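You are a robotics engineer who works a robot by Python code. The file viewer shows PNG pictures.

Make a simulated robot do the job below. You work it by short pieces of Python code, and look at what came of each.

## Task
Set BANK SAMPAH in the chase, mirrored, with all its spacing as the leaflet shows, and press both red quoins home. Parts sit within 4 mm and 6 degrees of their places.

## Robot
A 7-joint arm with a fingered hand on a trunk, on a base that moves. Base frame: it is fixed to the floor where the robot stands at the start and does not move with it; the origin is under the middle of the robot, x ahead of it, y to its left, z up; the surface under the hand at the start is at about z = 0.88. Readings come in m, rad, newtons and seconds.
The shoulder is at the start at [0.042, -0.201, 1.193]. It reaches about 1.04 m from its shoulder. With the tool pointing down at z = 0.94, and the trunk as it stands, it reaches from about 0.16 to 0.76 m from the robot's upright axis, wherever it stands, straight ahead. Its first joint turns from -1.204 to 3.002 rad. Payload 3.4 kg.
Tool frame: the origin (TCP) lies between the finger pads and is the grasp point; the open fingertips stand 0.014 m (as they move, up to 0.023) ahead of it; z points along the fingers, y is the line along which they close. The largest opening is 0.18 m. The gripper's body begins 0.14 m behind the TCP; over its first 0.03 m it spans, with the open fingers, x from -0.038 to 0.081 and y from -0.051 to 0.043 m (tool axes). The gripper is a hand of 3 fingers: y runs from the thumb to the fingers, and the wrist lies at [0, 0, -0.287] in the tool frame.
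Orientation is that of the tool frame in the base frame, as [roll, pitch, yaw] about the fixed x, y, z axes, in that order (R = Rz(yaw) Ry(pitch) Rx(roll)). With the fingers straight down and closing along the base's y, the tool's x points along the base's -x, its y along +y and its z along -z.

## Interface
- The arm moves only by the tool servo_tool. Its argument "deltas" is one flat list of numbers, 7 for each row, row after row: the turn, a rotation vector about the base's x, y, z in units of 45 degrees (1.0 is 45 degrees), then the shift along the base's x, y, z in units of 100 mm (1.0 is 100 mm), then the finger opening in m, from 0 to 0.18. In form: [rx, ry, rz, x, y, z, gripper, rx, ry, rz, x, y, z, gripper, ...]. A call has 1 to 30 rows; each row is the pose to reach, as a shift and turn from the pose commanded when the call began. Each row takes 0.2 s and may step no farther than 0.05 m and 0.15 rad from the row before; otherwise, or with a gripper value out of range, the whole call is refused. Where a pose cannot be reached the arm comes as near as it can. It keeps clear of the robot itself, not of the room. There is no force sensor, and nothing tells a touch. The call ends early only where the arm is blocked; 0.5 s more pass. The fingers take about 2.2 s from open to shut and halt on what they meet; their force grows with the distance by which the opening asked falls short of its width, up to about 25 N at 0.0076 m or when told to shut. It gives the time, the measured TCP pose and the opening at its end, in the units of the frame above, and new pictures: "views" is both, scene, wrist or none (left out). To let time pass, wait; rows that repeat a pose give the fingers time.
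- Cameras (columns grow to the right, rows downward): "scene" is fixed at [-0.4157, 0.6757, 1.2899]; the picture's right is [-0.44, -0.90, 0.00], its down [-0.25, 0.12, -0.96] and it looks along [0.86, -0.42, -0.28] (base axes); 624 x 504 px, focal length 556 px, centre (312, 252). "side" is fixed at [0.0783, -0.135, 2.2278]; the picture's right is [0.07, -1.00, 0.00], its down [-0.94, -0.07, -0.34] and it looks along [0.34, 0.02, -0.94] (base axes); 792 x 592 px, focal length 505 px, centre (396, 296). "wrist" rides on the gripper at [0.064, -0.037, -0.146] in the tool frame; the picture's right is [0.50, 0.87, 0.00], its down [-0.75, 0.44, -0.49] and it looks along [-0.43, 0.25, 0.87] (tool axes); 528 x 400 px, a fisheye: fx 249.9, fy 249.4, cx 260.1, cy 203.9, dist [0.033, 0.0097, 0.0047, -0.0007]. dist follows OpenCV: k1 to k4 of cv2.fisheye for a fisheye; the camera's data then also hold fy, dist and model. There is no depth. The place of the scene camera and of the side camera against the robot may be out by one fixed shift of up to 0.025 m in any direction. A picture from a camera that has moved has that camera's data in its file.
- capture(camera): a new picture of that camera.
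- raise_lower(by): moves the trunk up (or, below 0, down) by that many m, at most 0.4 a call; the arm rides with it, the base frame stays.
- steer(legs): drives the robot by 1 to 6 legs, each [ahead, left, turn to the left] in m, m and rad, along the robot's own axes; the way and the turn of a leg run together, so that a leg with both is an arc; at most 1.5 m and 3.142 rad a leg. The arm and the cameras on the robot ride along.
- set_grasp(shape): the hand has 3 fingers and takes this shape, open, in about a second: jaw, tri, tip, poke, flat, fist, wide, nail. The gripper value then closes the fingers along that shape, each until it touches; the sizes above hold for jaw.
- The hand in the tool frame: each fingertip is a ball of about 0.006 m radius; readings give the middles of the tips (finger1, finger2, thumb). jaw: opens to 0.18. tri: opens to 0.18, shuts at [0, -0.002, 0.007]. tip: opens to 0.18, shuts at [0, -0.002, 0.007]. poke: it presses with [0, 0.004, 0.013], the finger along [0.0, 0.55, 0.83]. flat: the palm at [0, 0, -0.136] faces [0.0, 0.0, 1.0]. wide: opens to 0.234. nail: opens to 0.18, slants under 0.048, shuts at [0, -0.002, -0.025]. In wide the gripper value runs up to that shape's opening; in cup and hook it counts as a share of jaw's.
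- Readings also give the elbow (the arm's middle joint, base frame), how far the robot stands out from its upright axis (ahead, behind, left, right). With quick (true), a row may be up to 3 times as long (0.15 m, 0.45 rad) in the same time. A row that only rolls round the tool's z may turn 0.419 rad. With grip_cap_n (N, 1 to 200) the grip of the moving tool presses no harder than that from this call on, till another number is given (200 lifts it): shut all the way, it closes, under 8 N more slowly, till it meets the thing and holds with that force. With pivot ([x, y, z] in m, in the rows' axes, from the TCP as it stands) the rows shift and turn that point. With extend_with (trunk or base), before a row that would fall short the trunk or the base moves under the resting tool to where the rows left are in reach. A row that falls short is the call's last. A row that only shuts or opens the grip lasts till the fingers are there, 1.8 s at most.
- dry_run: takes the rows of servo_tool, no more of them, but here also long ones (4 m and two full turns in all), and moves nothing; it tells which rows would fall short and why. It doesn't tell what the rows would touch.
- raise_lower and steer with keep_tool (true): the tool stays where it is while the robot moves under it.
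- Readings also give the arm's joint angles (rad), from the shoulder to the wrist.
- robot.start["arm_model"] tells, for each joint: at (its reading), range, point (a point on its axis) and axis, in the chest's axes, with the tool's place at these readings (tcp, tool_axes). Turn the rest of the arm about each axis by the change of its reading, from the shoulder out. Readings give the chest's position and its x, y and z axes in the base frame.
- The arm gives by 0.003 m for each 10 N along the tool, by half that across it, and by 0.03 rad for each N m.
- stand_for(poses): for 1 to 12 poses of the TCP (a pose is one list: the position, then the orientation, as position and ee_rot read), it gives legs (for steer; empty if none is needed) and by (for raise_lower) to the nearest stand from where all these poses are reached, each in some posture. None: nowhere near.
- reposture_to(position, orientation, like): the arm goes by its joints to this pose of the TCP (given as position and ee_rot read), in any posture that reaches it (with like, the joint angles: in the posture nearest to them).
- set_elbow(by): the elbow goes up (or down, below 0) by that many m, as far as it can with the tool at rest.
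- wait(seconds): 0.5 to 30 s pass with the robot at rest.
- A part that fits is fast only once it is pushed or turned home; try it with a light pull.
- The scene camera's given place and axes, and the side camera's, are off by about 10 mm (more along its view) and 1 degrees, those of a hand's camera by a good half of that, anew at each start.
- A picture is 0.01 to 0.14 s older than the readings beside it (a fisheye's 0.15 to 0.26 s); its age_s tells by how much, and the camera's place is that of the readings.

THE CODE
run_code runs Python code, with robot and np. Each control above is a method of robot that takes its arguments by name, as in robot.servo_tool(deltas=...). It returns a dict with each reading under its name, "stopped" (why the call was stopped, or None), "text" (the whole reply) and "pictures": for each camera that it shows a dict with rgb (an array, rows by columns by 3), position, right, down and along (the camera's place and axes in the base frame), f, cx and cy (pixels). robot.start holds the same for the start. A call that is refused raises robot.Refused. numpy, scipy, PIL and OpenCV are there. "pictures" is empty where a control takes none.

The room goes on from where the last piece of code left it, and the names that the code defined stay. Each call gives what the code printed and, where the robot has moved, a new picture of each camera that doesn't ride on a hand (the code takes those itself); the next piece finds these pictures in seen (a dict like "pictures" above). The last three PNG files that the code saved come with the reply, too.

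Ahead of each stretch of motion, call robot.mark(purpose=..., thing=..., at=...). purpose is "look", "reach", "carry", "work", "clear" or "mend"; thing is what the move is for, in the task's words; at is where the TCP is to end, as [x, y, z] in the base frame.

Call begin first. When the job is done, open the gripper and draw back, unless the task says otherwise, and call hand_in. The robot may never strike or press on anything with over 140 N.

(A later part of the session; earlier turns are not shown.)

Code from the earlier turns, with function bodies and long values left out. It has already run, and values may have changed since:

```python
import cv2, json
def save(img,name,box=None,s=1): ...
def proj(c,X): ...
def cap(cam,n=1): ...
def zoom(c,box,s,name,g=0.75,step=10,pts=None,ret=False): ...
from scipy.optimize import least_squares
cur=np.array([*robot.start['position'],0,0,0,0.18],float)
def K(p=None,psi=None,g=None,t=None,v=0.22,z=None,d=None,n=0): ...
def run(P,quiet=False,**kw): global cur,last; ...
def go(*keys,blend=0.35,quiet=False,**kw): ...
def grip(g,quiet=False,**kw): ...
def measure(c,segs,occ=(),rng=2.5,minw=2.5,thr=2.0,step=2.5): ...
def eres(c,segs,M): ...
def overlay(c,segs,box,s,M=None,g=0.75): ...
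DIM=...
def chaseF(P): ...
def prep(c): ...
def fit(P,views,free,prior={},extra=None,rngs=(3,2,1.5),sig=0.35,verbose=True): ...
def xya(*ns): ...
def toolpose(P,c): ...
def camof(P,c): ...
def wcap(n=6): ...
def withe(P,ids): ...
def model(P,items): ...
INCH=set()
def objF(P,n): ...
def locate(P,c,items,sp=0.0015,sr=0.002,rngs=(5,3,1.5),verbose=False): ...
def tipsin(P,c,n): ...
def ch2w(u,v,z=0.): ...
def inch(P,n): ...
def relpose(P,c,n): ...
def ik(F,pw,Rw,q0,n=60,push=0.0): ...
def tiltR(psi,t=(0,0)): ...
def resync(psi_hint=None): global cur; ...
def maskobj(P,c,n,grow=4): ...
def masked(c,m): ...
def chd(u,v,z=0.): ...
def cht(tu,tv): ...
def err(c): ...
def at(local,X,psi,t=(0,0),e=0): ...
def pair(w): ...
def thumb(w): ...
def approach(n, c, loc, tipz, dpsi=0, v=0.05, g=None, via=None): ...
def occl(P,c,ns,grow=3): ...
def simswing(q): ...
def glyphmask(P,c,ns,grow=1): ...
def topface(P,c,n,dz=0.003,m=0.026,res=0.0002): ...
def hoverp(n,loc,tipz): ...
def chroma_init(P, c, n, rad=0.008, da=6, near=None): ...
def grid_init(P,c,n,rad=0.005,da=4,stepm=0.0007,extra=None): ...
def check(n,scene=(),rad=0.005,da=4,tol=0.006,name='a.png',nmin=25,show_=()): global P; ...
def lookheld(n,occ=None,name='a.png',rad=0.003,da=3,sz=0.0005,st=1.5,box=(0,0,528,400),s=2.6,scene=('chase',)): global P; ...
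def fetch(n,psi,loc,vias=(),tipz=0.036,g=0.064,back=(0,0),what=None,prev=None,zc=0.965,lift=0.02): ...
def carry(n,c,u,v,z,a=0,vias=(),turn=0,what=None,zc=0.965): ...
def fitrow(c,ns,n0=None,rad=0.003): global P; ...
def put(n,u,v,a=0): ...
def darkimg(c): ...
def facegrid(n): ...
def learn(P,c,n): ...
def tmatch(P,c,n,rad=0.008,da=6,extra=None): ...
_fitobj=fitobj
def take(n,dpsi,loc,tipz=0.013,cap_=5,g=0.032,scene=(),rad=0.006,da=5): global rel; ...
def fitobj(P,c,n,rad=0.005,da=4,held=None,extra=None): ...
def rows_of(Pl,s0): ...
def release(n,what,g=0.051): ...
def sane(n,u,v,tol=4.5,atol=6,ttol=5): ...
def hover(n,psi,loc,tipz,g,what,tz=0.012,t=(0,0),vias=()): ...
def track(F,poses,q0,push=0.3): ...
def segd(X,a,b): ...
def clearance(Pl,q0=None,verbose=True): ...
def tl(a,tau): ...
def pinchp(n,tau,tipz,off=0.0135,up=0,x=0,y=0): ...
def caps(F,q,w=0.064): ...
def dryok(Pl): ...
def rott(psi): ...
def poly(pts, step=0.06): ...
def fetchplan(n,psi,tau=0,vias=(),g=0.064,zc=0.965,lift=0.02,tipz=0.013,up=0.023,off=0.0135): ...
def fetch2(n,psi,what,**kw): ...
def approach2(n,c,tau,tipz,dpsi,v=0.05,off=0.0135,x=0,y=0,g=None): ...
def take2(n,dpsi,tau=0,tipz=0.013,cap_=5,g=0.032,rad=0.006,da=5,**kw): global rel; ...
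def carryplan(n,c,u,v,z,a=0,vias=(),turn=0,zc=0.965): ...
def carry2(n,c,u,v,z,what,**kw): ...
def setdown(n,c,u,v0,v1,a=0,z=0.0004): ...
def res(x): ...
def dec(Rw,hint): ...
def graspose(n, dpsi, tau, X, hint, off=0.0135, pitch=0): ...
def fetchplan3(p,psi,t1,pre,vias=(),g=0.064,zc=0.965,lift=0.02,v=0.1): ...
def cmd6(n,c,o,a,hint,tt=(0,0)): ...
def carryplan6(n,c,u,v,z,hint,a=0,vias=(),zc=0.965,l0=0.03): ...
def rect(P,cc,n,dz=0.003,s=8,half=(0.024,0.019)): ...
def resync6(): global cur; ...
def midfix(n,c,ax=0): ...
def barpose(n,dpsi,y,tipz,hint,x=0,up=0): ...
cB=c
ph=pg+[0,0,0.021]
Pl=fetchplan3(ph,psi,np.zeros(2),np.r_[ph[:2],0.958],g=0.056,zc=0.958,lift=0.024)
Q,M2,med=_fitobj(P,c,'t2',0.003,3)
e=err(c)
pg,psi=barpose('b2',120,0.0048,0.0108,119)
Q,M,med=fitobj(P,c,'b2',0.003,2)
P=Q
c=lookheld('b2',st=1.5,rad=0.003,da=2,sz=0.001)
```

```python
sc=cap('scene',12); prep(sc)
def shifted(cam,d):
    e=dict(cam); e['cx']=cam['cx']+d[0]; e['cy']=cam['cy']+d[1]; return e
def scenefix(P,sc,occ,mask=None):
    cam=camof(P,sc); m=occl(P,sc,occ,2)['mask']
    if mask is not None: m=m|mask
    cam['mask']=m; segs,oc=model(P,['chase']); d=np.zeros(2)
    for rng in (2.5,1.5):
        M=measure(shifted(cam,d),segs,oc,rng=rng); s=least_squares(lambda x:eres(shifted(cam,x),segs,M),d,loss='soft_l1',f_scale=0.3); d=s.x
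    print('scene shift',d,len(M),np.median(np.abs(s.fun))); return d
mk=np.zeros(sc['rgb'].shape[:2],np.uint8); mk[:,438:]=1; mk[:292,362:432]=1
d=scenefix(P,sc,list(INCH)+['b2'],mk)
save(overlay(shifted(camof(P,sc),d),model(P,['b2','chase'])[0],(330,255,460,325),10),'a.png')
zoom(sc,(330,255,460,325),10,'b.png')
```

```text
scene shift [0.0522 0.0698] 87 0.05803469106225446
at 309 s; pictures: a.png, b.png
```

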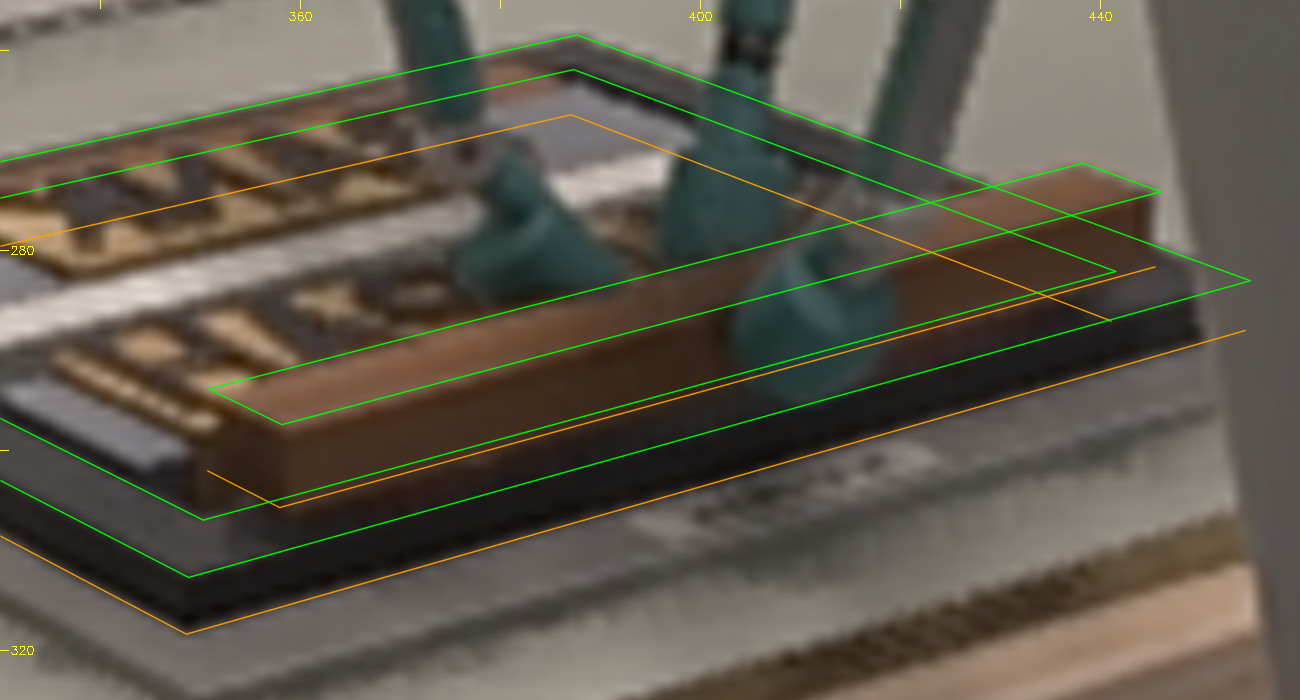

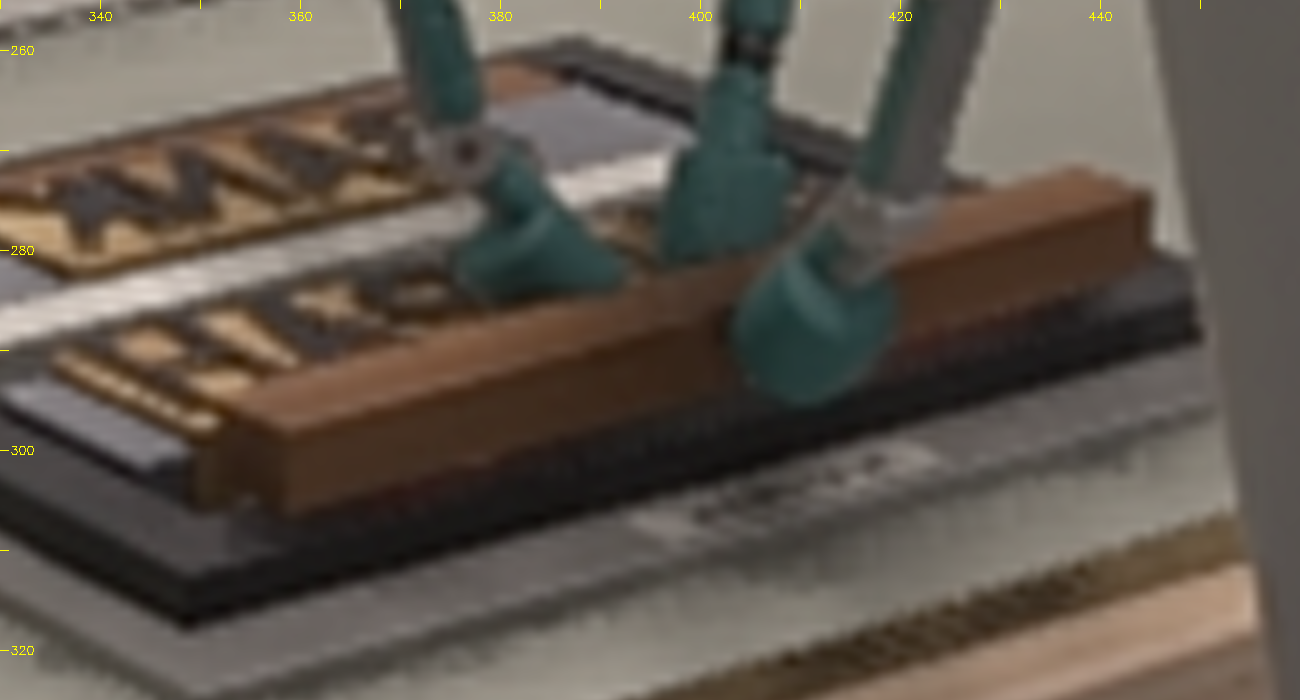

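```python
def handmask(P,c,cam_):
    # fingers and the robot's chest as seen by a fixed camera
    cam=camof(P,cam_); m=np.zeros(cam_['rgb'].shape[:2],np.uint8); R,p=toolpose(P,c)
    for T in np.array(c['rd']['fingertips']):
        d=np.r_[T[:2]/np.linalg.norm(T[:2]),0]; pts=[T+d*0.004-[0,0,0.004],T+d*0.012-[0,0,0.016],0.055*d+[0,0,-0.06],0.035*d+[0,0,-0.14]]
        X=np.array(pts)@R.T+p; uv=proj(cam,X); rr=cam['f']/((X-cam['position'])@cam['along'])
        for j,(a_,b_) in enumerate(zip(uv,uv[1:])): cv2.line(m,tuple(np.round(a_).astype(int).tolist()),tuple(np.round(b_).astype(int).tolist()),1,int(2*rr[j]*(0.016 if j==0 else 0.013)))
    s=cam_['rgb'].astype(float); teal=(s[...,1]-s[...,0]>12)&(s[...,2]-s[...,0]>10)
    return m|cv2.dilate(teal.astype(np.uint8),np.ones((3,3),np.uint8))
def joint(n,c,sc,xmax=None,st=3,sz=0.004,box=(330,255,460,325),others=()):
    global P
    prep(sc); mk=handmask(P,c,sc)
    if xmax: mk[:,xmax:]=1
    free=xya(n)+[n+'z',n+'t0',n+'t1']
    for k in ('z','t0','t1'): P.setdefault(n+k,objF(P,n)[1][2] if k=='z' else 0.)
    pri={n+'z':(P[n+'z'],sz),n+'t0':(P[n+'t0'],st),n+'t1':(P[n+'t1'],st)}
    Q,Ms=fit(P,[(c,[n]),(masked(sc,mk),[n])],free,pri,rngs=(1.5,1.25,1.25),sig=0.4,verbose=True); P=Q
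    R,o=objF(P,n); Rc,oc=chaseF(P); a,b,h=[P[k] for k in DIM[n]]
    print('in chase',inch(P,n),'bottom corners',np.round(((np.array([[sx*a/2,sy*b/2,0] for sx in(-1,1) for sy in(-1,1)])@R.T+o-oc)@Rc-[0,0,P['zf']])*1e3,1).tolist())
    save(overlay(camof(P,sc),model(P,[n]+list(others))[0],box,10,Ms[1]),'b.png')
joint('b2',c,sc,xmax=446); print(tipsin(P,c,'b2').tolist(), P['zt']-P['zf'])
save(overlay(camof(P,c),model(P,['b2'])[0],(120,10,400,300),4),'a.png')
```

```text
n [50, 76] med px [0.17, 0.24]
b2x 0.3208(0.0002), b2y 0.1015(0.0001), b2a_ -84.0081(0.0589), b2z 0.9224(0.0002), b2t0 -1.0705(0.1419), b2t1 -0.9043(0.8472)
in chase [-164.3 -107.    19.5   -1.8] bottom corners [[-171.0, -1.4, 17.3], [-151.1, -2.1, 17.5], [-177.5, -212.0, 21.5], [-157.6, -212.6, 21.8]]
[[0.8, -15.4, 12.3], [-12.7, 14.5, 12.7], [13.6, 15.2, 12.0], [0.5, 6.9, 19.4]] 0.010272276475153719
at 309 s; pictures: b.png, a.png
```

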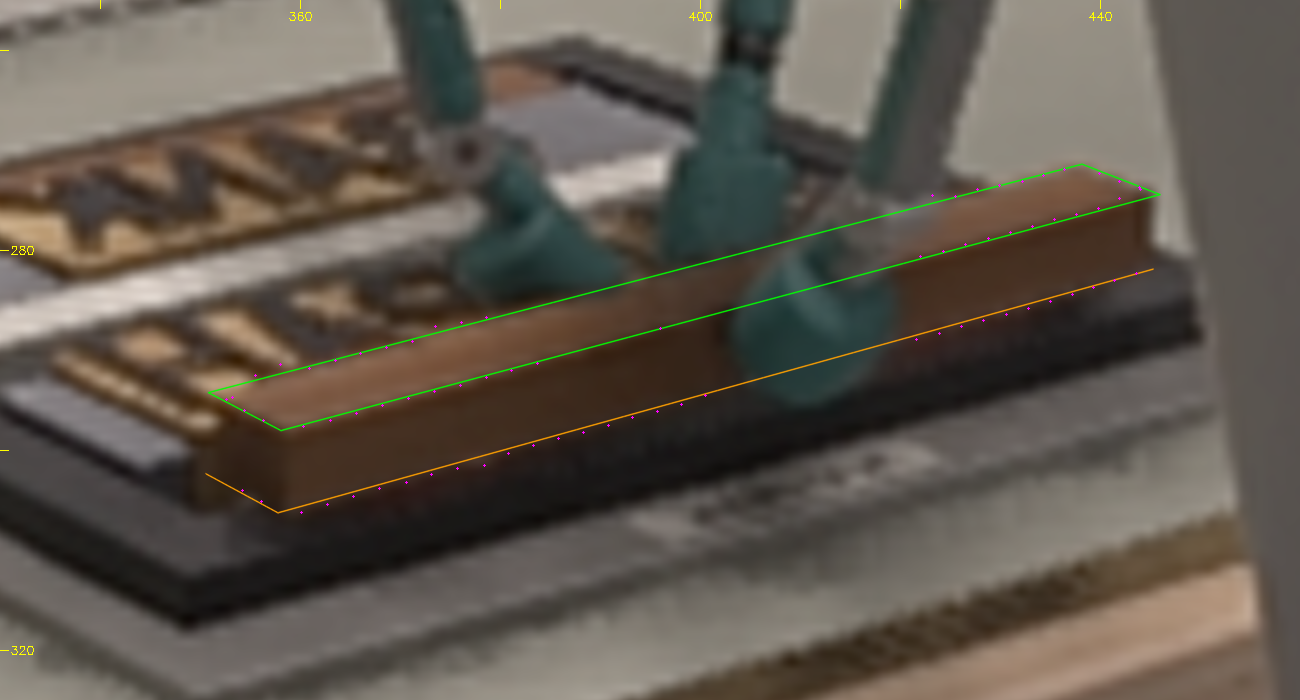

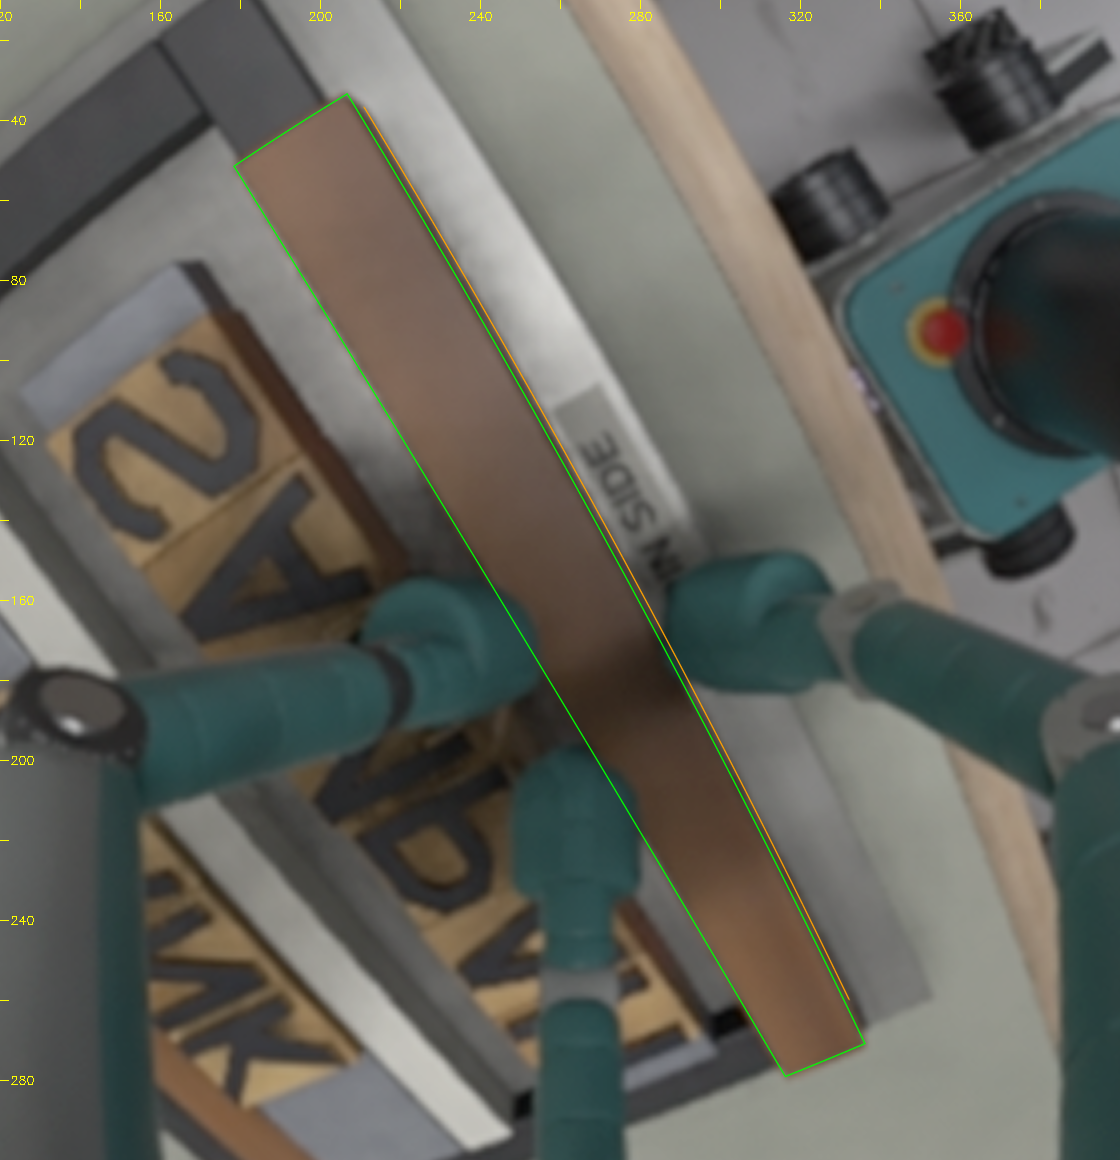

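```python
rel=relpose(P,c,'b2'); TT=cht(0,6)
def barkey(c,u,v,z,vel,tt=TT,**kw):
    p,psi,t=cmd6('b2',c,ch2w(u*1e-3,v*1e-3,z*1e-3),P['ca']-90,cur[3],tt); return K(p,psi,t=t,v=vel,**kw)
go(barkey(c,-162,-108.3,15,0.03,n=2),barkey(c,-160,-108.3,12.6,0.02),blend=0.2)
c=lookheld('b2',st=1.5,rad=0.002,da=1,sz=0.001); sc=cap('scene',10); joint('b2',c,sc,xmax=446); print(tipsin(P,c,'b2').tolist(),tipsin(P,c,'chase').tolist())
```

```text
t 310.8 pos [0.3348 0.1014 0.9331] err mm [-0.1  0.6 -0.1] rot err deg [-0.09  0.    0.14] w 0.0248 stop None
   tips [[0.0178, 0.0109, 0.0077], [-0.0152, 0.0066, 0.0066], [0.0001, -0.0178, 0.0068]] q [1.543, 1.08, -1.468, 2.246, -1.471, 1.634, 2.32]
view 89 [[-0.1, 0.6, -0.1, -1.6, 0.0, 2.4], [-1.3, -1.0, 1.1, 0.1, -1.6, 1.6]]
n 180 tool err mm/mrad [-1.4  1.2  1.3 -1.5 -0.2 -0.5]
b2 n 52 med 0.16 in chase [-160.  -107.8   13.2    1.2] tilt [-0.2  4.2] tips [[0.0, -14.2, 12.2], [-13.0, 16.4, 12.1], [15.8, 15.6, 11.5], [0.5, 7.0, 18.9]]
n [52, 72] med px [0.15, 0.22]
b2x 0.3253(0.0002), b2y 0.1015(0.0001), b2a_ -81.0917(0.0531), b2z 0.9164(0.0002), b2t0 -0.4008(0.1835), b2t1 3.3087(0.9434)
in chase [-159.9 -107.6   13.6    1.2] bottom corners [[-171.9, -2.5, 14.4], [-152.1, -2.1, 13.2], [-167.7, -213.2, 13.9], [-147.8, -212.8, 12.8]]
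[[0.3, -14.2, 12.1], [-12.8, 16.4, 11.6], [16.0, 15.7, 10.9], [0.7, 7.1, 18.5]] [[-173.3, -108.2, 929.3], [-143.0, -94.5, 927.1], [-143.3, -123.3, 926.4], [-151.7, -108.2, 934.5]]
at 311 s; pictures: scene, side, a.png, b.png
```

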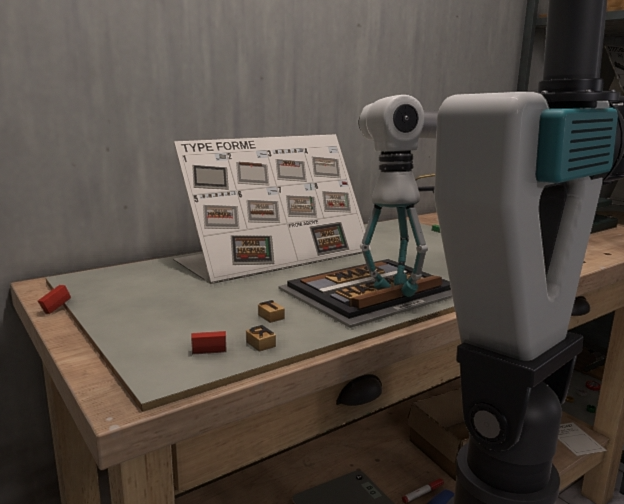

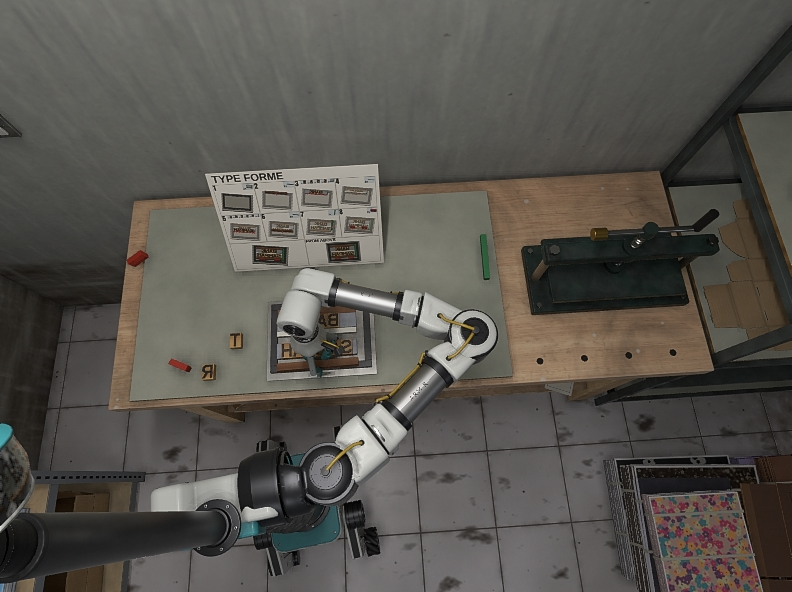

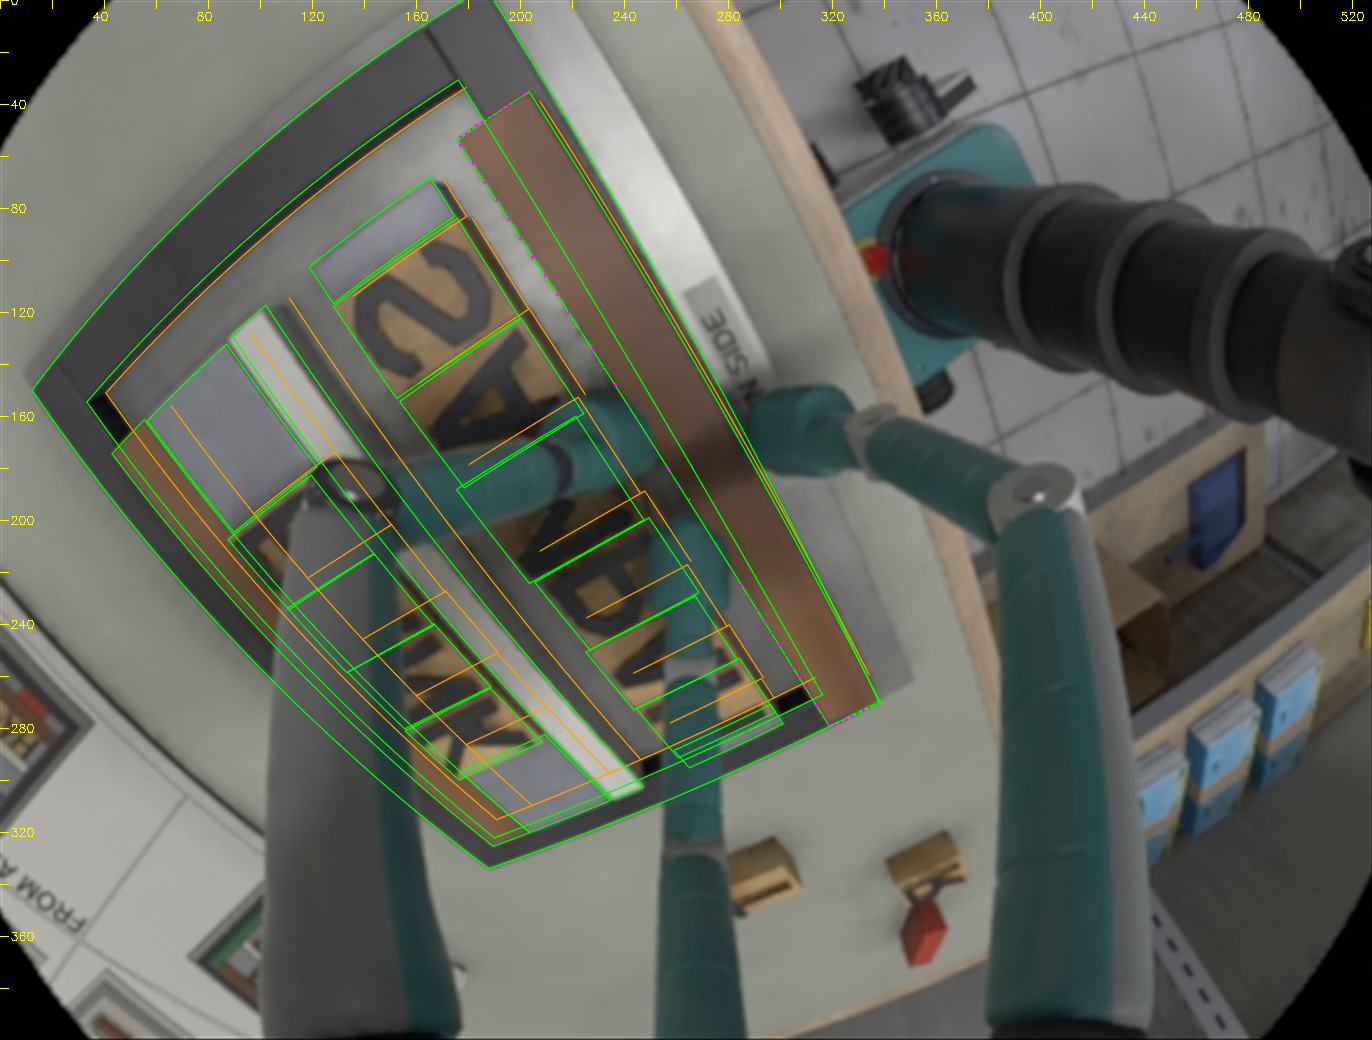

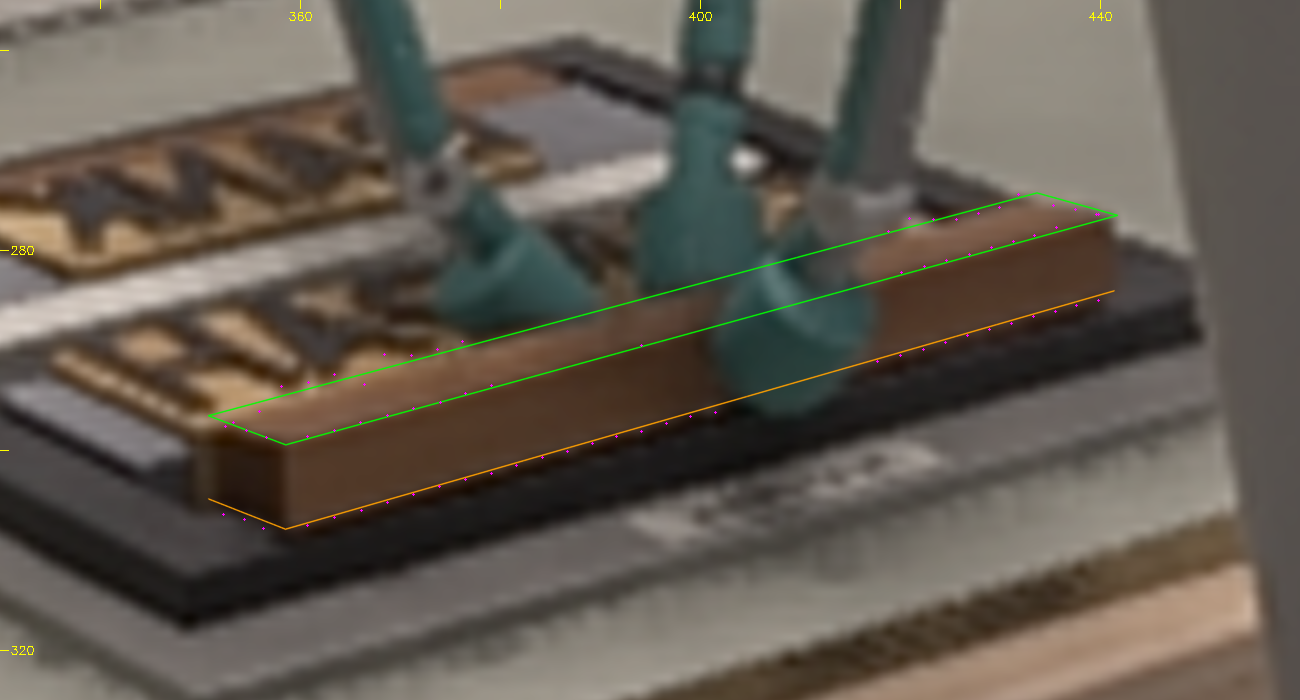

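```python
rel=relpose(P,c,'b2')
p0=cur[:3].copy(); psi=cur[3]-1.3; t=rott(psi)+cht(0.15,0)
pe=p0+chd(0.0198,-0.0003,-0.0035)
robot.mark(purpose='work',thing='row 2, closed up with the second brown bar',at=pe.tolist())
go(K(p0+chd(-0.0005,0,-0.0024),psi,t=t,g=0.0205,v=0.02,n=2),K(p0+chd(0.007,-0.0003,-0.0029),v=0.018),K(pe,v=0.018),blend=0.2)
c=lookheld('b2',st=1.5,rad=0.003,da=2,sz=0.001); sc=cap('scene',10); joint('b2',c,sc,xmax=446); print(tipsin(P,c,'b2').tolist(),tipsin(P,c,'chase').tolist())
zoom(c,(60,10,360,320),3.8,'c.png')
```

```text
t 313.1 pos [0.3557 0.1024 0.9312] err mm [ 1.2 -0.8  1.5] rot err deg [-0.06  0.13  0.16] w 0.0223 stop None
   tips [[0.0178, 0.0109, 0.0077], [-0.0107, 0.0031, 0.0052], [0.0001, -0.0134, 0.0069]] q [1.532, 1.073, -1.466, 2.185, -1.478, 1.632, 2.285]
view 90 [[1.2, -0.8, 1.5, -1.1, 2.2, 2.8], [-1.1, -0.9, 0.2, -0.5, 2.2, 4.9]]
n 205 tool err mm/mrad [-2.4  0.5  0.7 -2.4  3.   2.7]
b2 n 50 med 0.20 in chase [-142.2 -108.9    9.6   -1. ] tilt [0.  2.8] tips [[-0.2, -13.0, 12.2], [-8.4, 15.4, 12.8], [11.2, 14.8, 10.8], [-0.1, 8.4, 18.4]]
n [83, 78] med px [0.29, 0.13]
b2x 0.3434(0.0002), b2y 0.1032(0.0001), b2a_ -83.5310(0.0470), b2z 0.9140(0.0001), b2t0 -0.8675(0.1181), b2t1 0.5834(0.7426)
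in chase [-141.7 -108.4   11.1   -1.3] bottom corners [[-149.3, -2.8, 9.7], [-129.4, -3.3, 9.5], [-154.0, -213.5, 12.7], [-134.1, -213.9, 12.4]]
[[0.6, -13.1, 11.2], [-7.8, 15.4, 10.9], [11.9, 14.7, 8.5], [0.7, 8.5, 16.6]] [[-154.7, -108.6, 925.3], [-126.0, -100.8, 924.5], [-127.2, -120.5, 922.5], [-133.0, -109.0, 930.4]]
at 313 s; pictures: scene, side, a.png, b.png, c.png
```

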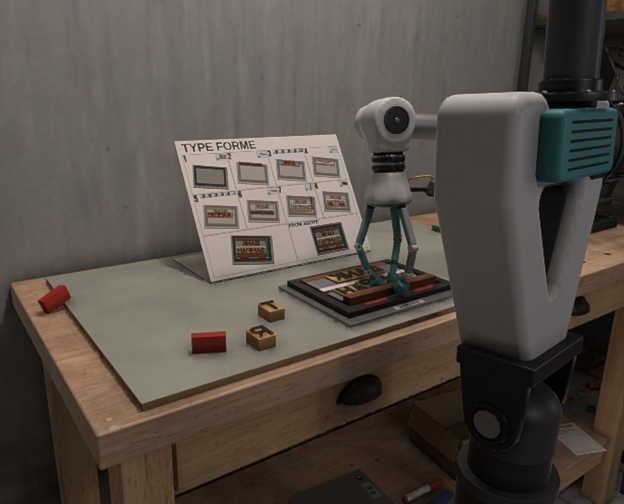

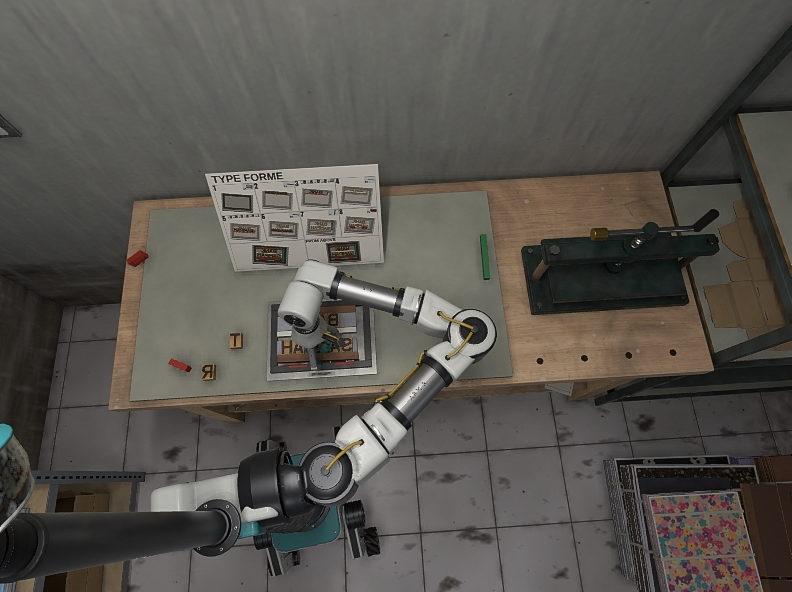

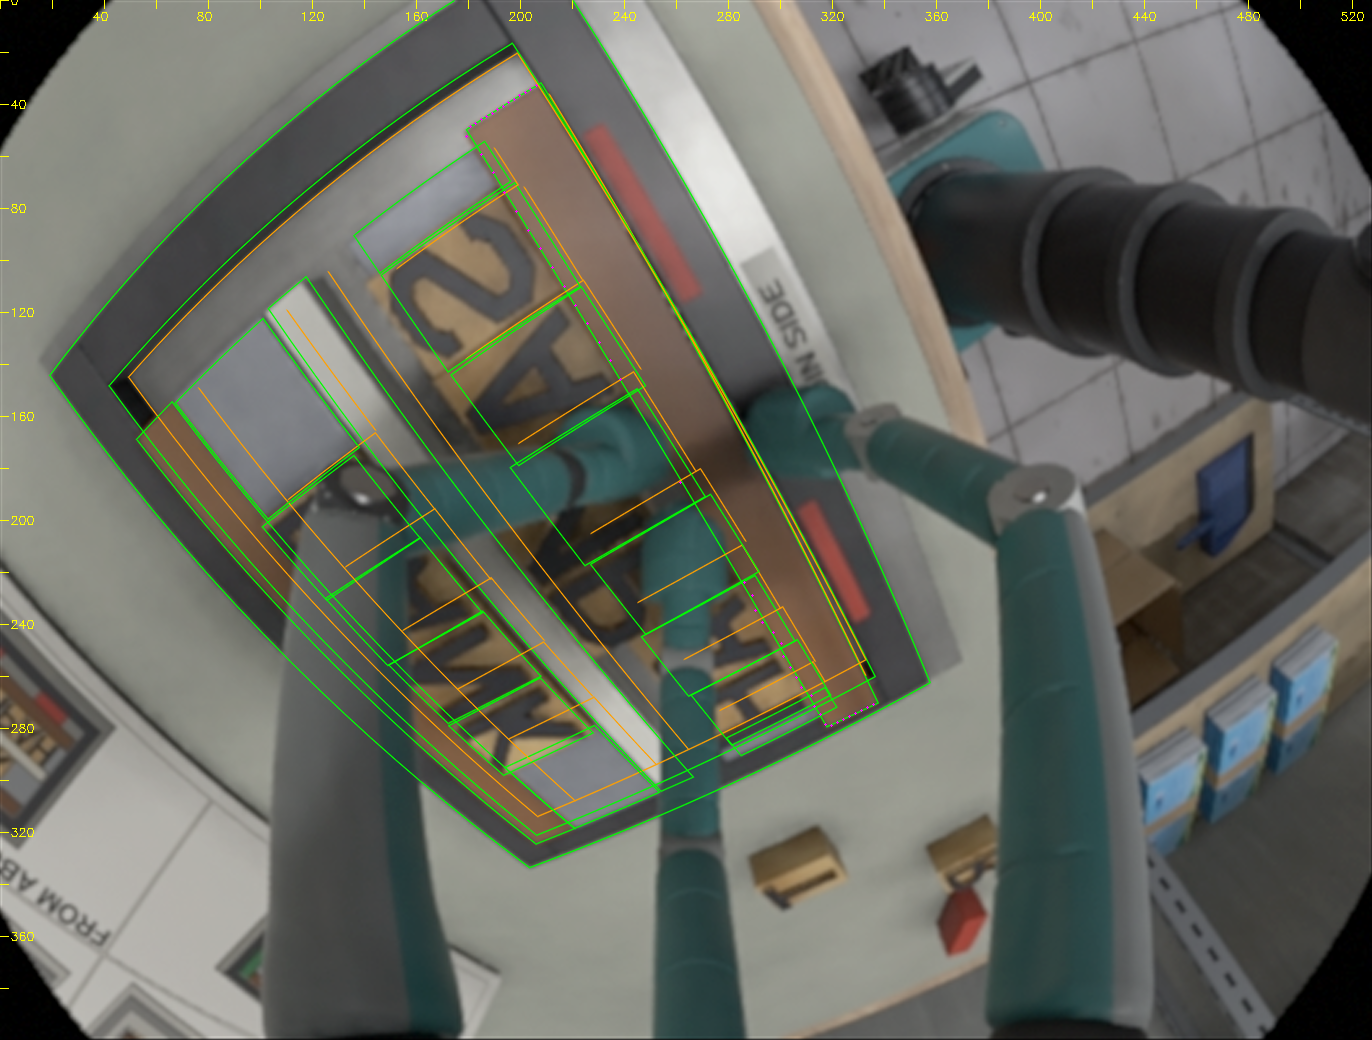

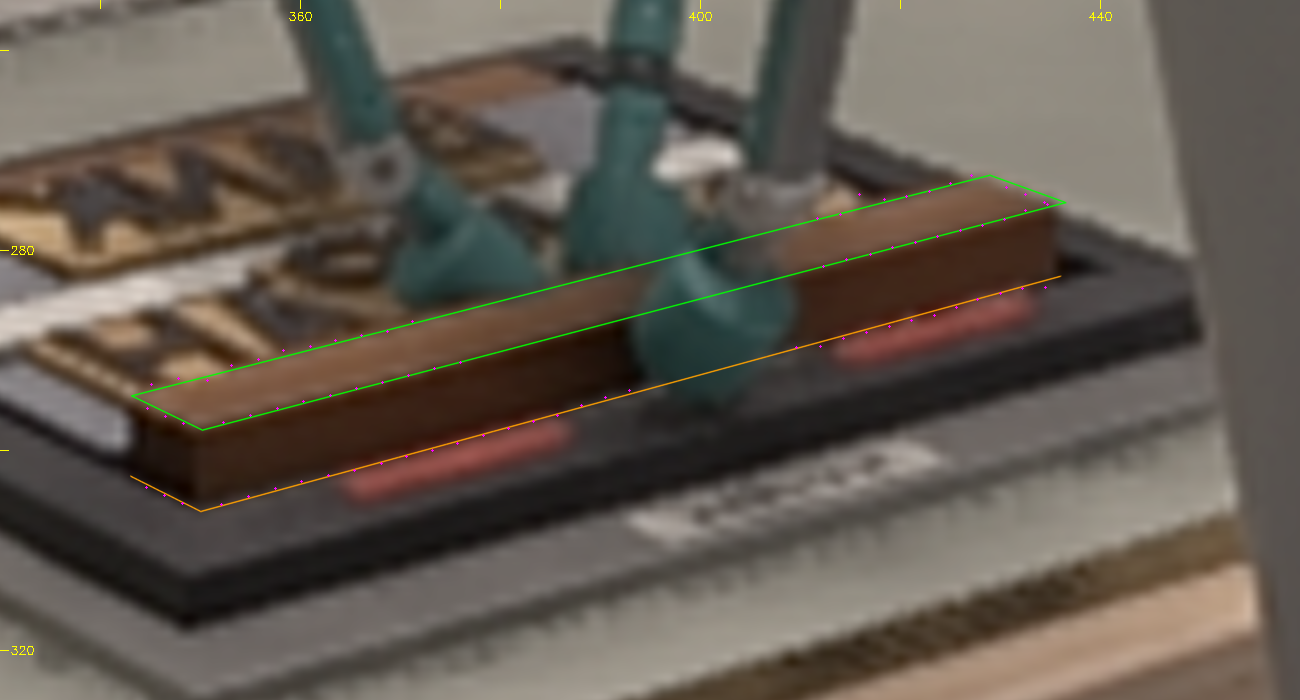

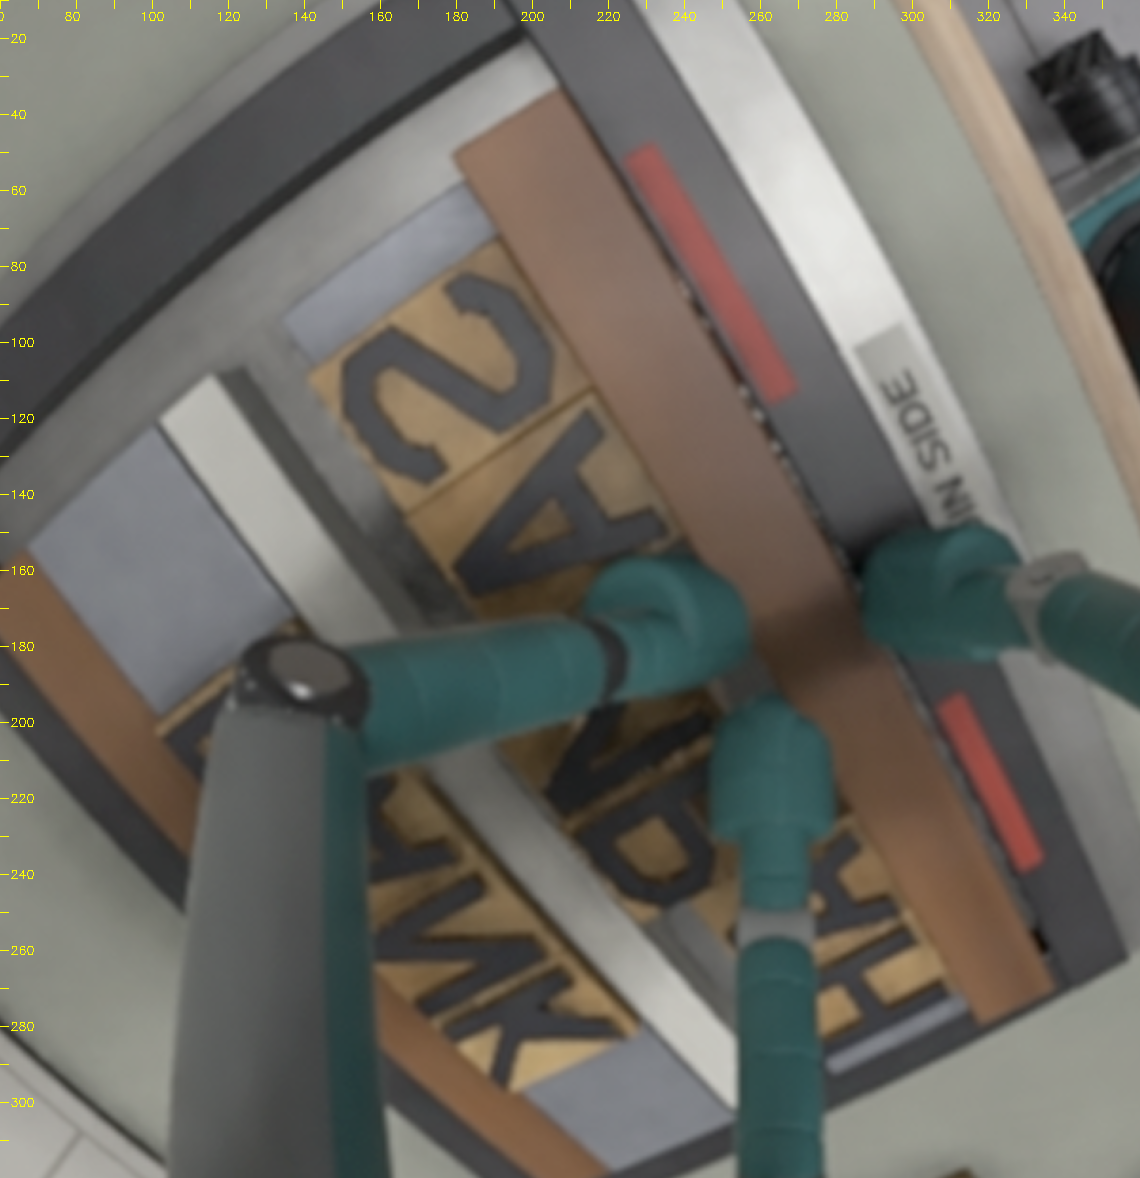

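```python
for n,u in dict(t1=-109,H=-109.5,A1=-110,Pp=-100,M=-100,A3=-112,S=-113,t2=-113.7).items():
    q=inch(P,n); put(n,u*1e-3,q[1]*1e-3,0)
fitrow(c,['S','A3','M','Pp','A1','H','t2','wh'],'b2')
save(overlay(camof(P,c),model(P,['t1','H','A1','Pp','M','A3','S','t2','wh'])[0],(60,10,360,320),3.8),'a.png')
```

```text
glyph match 0.98 S 67 0.52 [-111.4 -184.3    0.     1.3]
  glyph match 0.92 A3 13 0.37 [-110.9 -153.8    0.     0.6]
  glyph match 0.96 M 9 0.41 [ -98.8 -121.     0.     2.2]
  glyph match 0.93 Pp 37 0.52 [-97.6 -87.7   0.   -1. ]
  glyph match 0.95 A1 10 0.15 [-110.1  -57.2    0.    -0. ]
  glyph match 0.87 H 9 1.08 [-109.4  -26.3    0.     2.2]
t2 18 0.2 [ -89.7 -208.8    0.     2.6]
wh 81 0.19 [ -68.8 -105.4    0.    -0. ]
at 313 s; pictures: a.png
```

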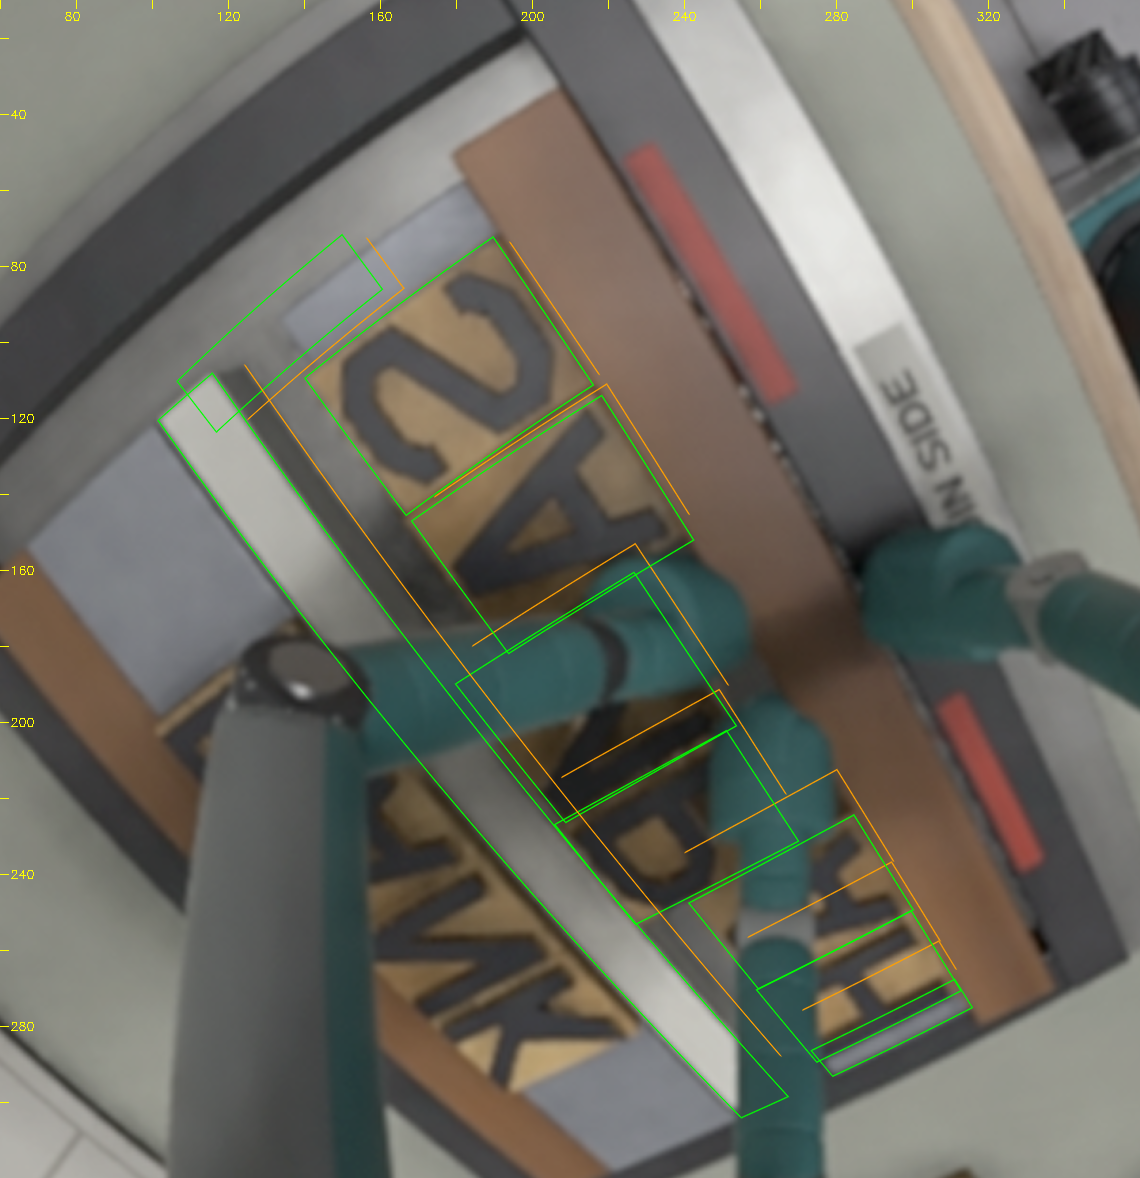

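```python
put('t2',-0.1135,-0.2055,0); rel=relpose(P,c,'b2')
p0=cur[:3].copy(); psi=cur[3]+1.6; t=rott(psi)+cht(0.8,0)
pe=p0+chd(0.0024,0.0040,-0.0058)
robot.mark(purpose='carry',thing='second brown bar',at=pe.tolist())
go(K(p0+chd(0.0026,0,-0.0003),psi,t=t,v=0.015,n=2),K(p0+chd(0.0024,0,-0.0058),v=0.015),K(pe,v=0.015),blend=0.2)
c=lookheld('b2',st=1.5,rad=0.003,da=2,sz=0.001); sc=cap('scene',10); joint('b2',c,sc,xmax=446); print(tipsin(P,c,'b2').tolist(),tipsin(P,c,'chase').tolist())
zoom(c,(60,10,360,320),3.8,'c.png')
```

```text
t 314.8 pos [0.3565 0.1073 0.9249] err mm [ 0.1 -0.2  1. ] rot err deg [-0.05  0.47  0.19] w 0.0226 stop None
   tips [[0.0192, 0.0103, 0.0084], [-0.0106, 0.0037, 0.0047], [-0.0006, -0.0139, 0.0049]] q [1.518, 1.07, -1.466, 2.175, -1.484, 1.618, 2.25]
view 91 [[0.1, -0.2, 1.0, -0.8, 8.2, 3.4], [-1.5, -1.8, 1.1, -1.6, 5.4, 2.1]]
n 201 tool err mm/mrad [-1.7 -0.7  1.5 -2.4  5.6  1.2]
b2 n 88 med 0.17 in chase [-139.  -105.9    8.     1. ] tilt [-1.7  0.7] tips [[1.7, -13.8, 8.6], [-8.0, 15.4, 9.8], [12.2, 15.9, 8.3], [1.0, 8.7, 14.7]]
n [88, 57] med px [0.1, 0.61]
b2x 0.3454(0.0002), b2y 0.1062(0.0001), b2a_ -81.3040(0.0407), b2z 0.9118(0.0002), b2t0 -2.5354(0.1905), b2t1 1.5034(0.8993)
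in chase [-139.3 -105.6    9.     0.9] bottom corners [[-151.0, -0.5, 5.1], [-131.1, -0.2, 4.4], [-147.4, -211.1, 13.5], [-127.6, -210.7, 12.8]]
[[2.0, -13.7, 7.4], [-7.7, 15.5, 9.2], [12.5, 16.0, 7.4], [1.4, 8.8, 13.9]] [[-152.7, -107.5, 919.8], [-123.7, -97.3, 920.2], [-122.9, -117.6, 919.2], [-130.1, -106.3, 925.5]]
at 315 s; pictures: scene, side, a.png, b.png, c.png
```

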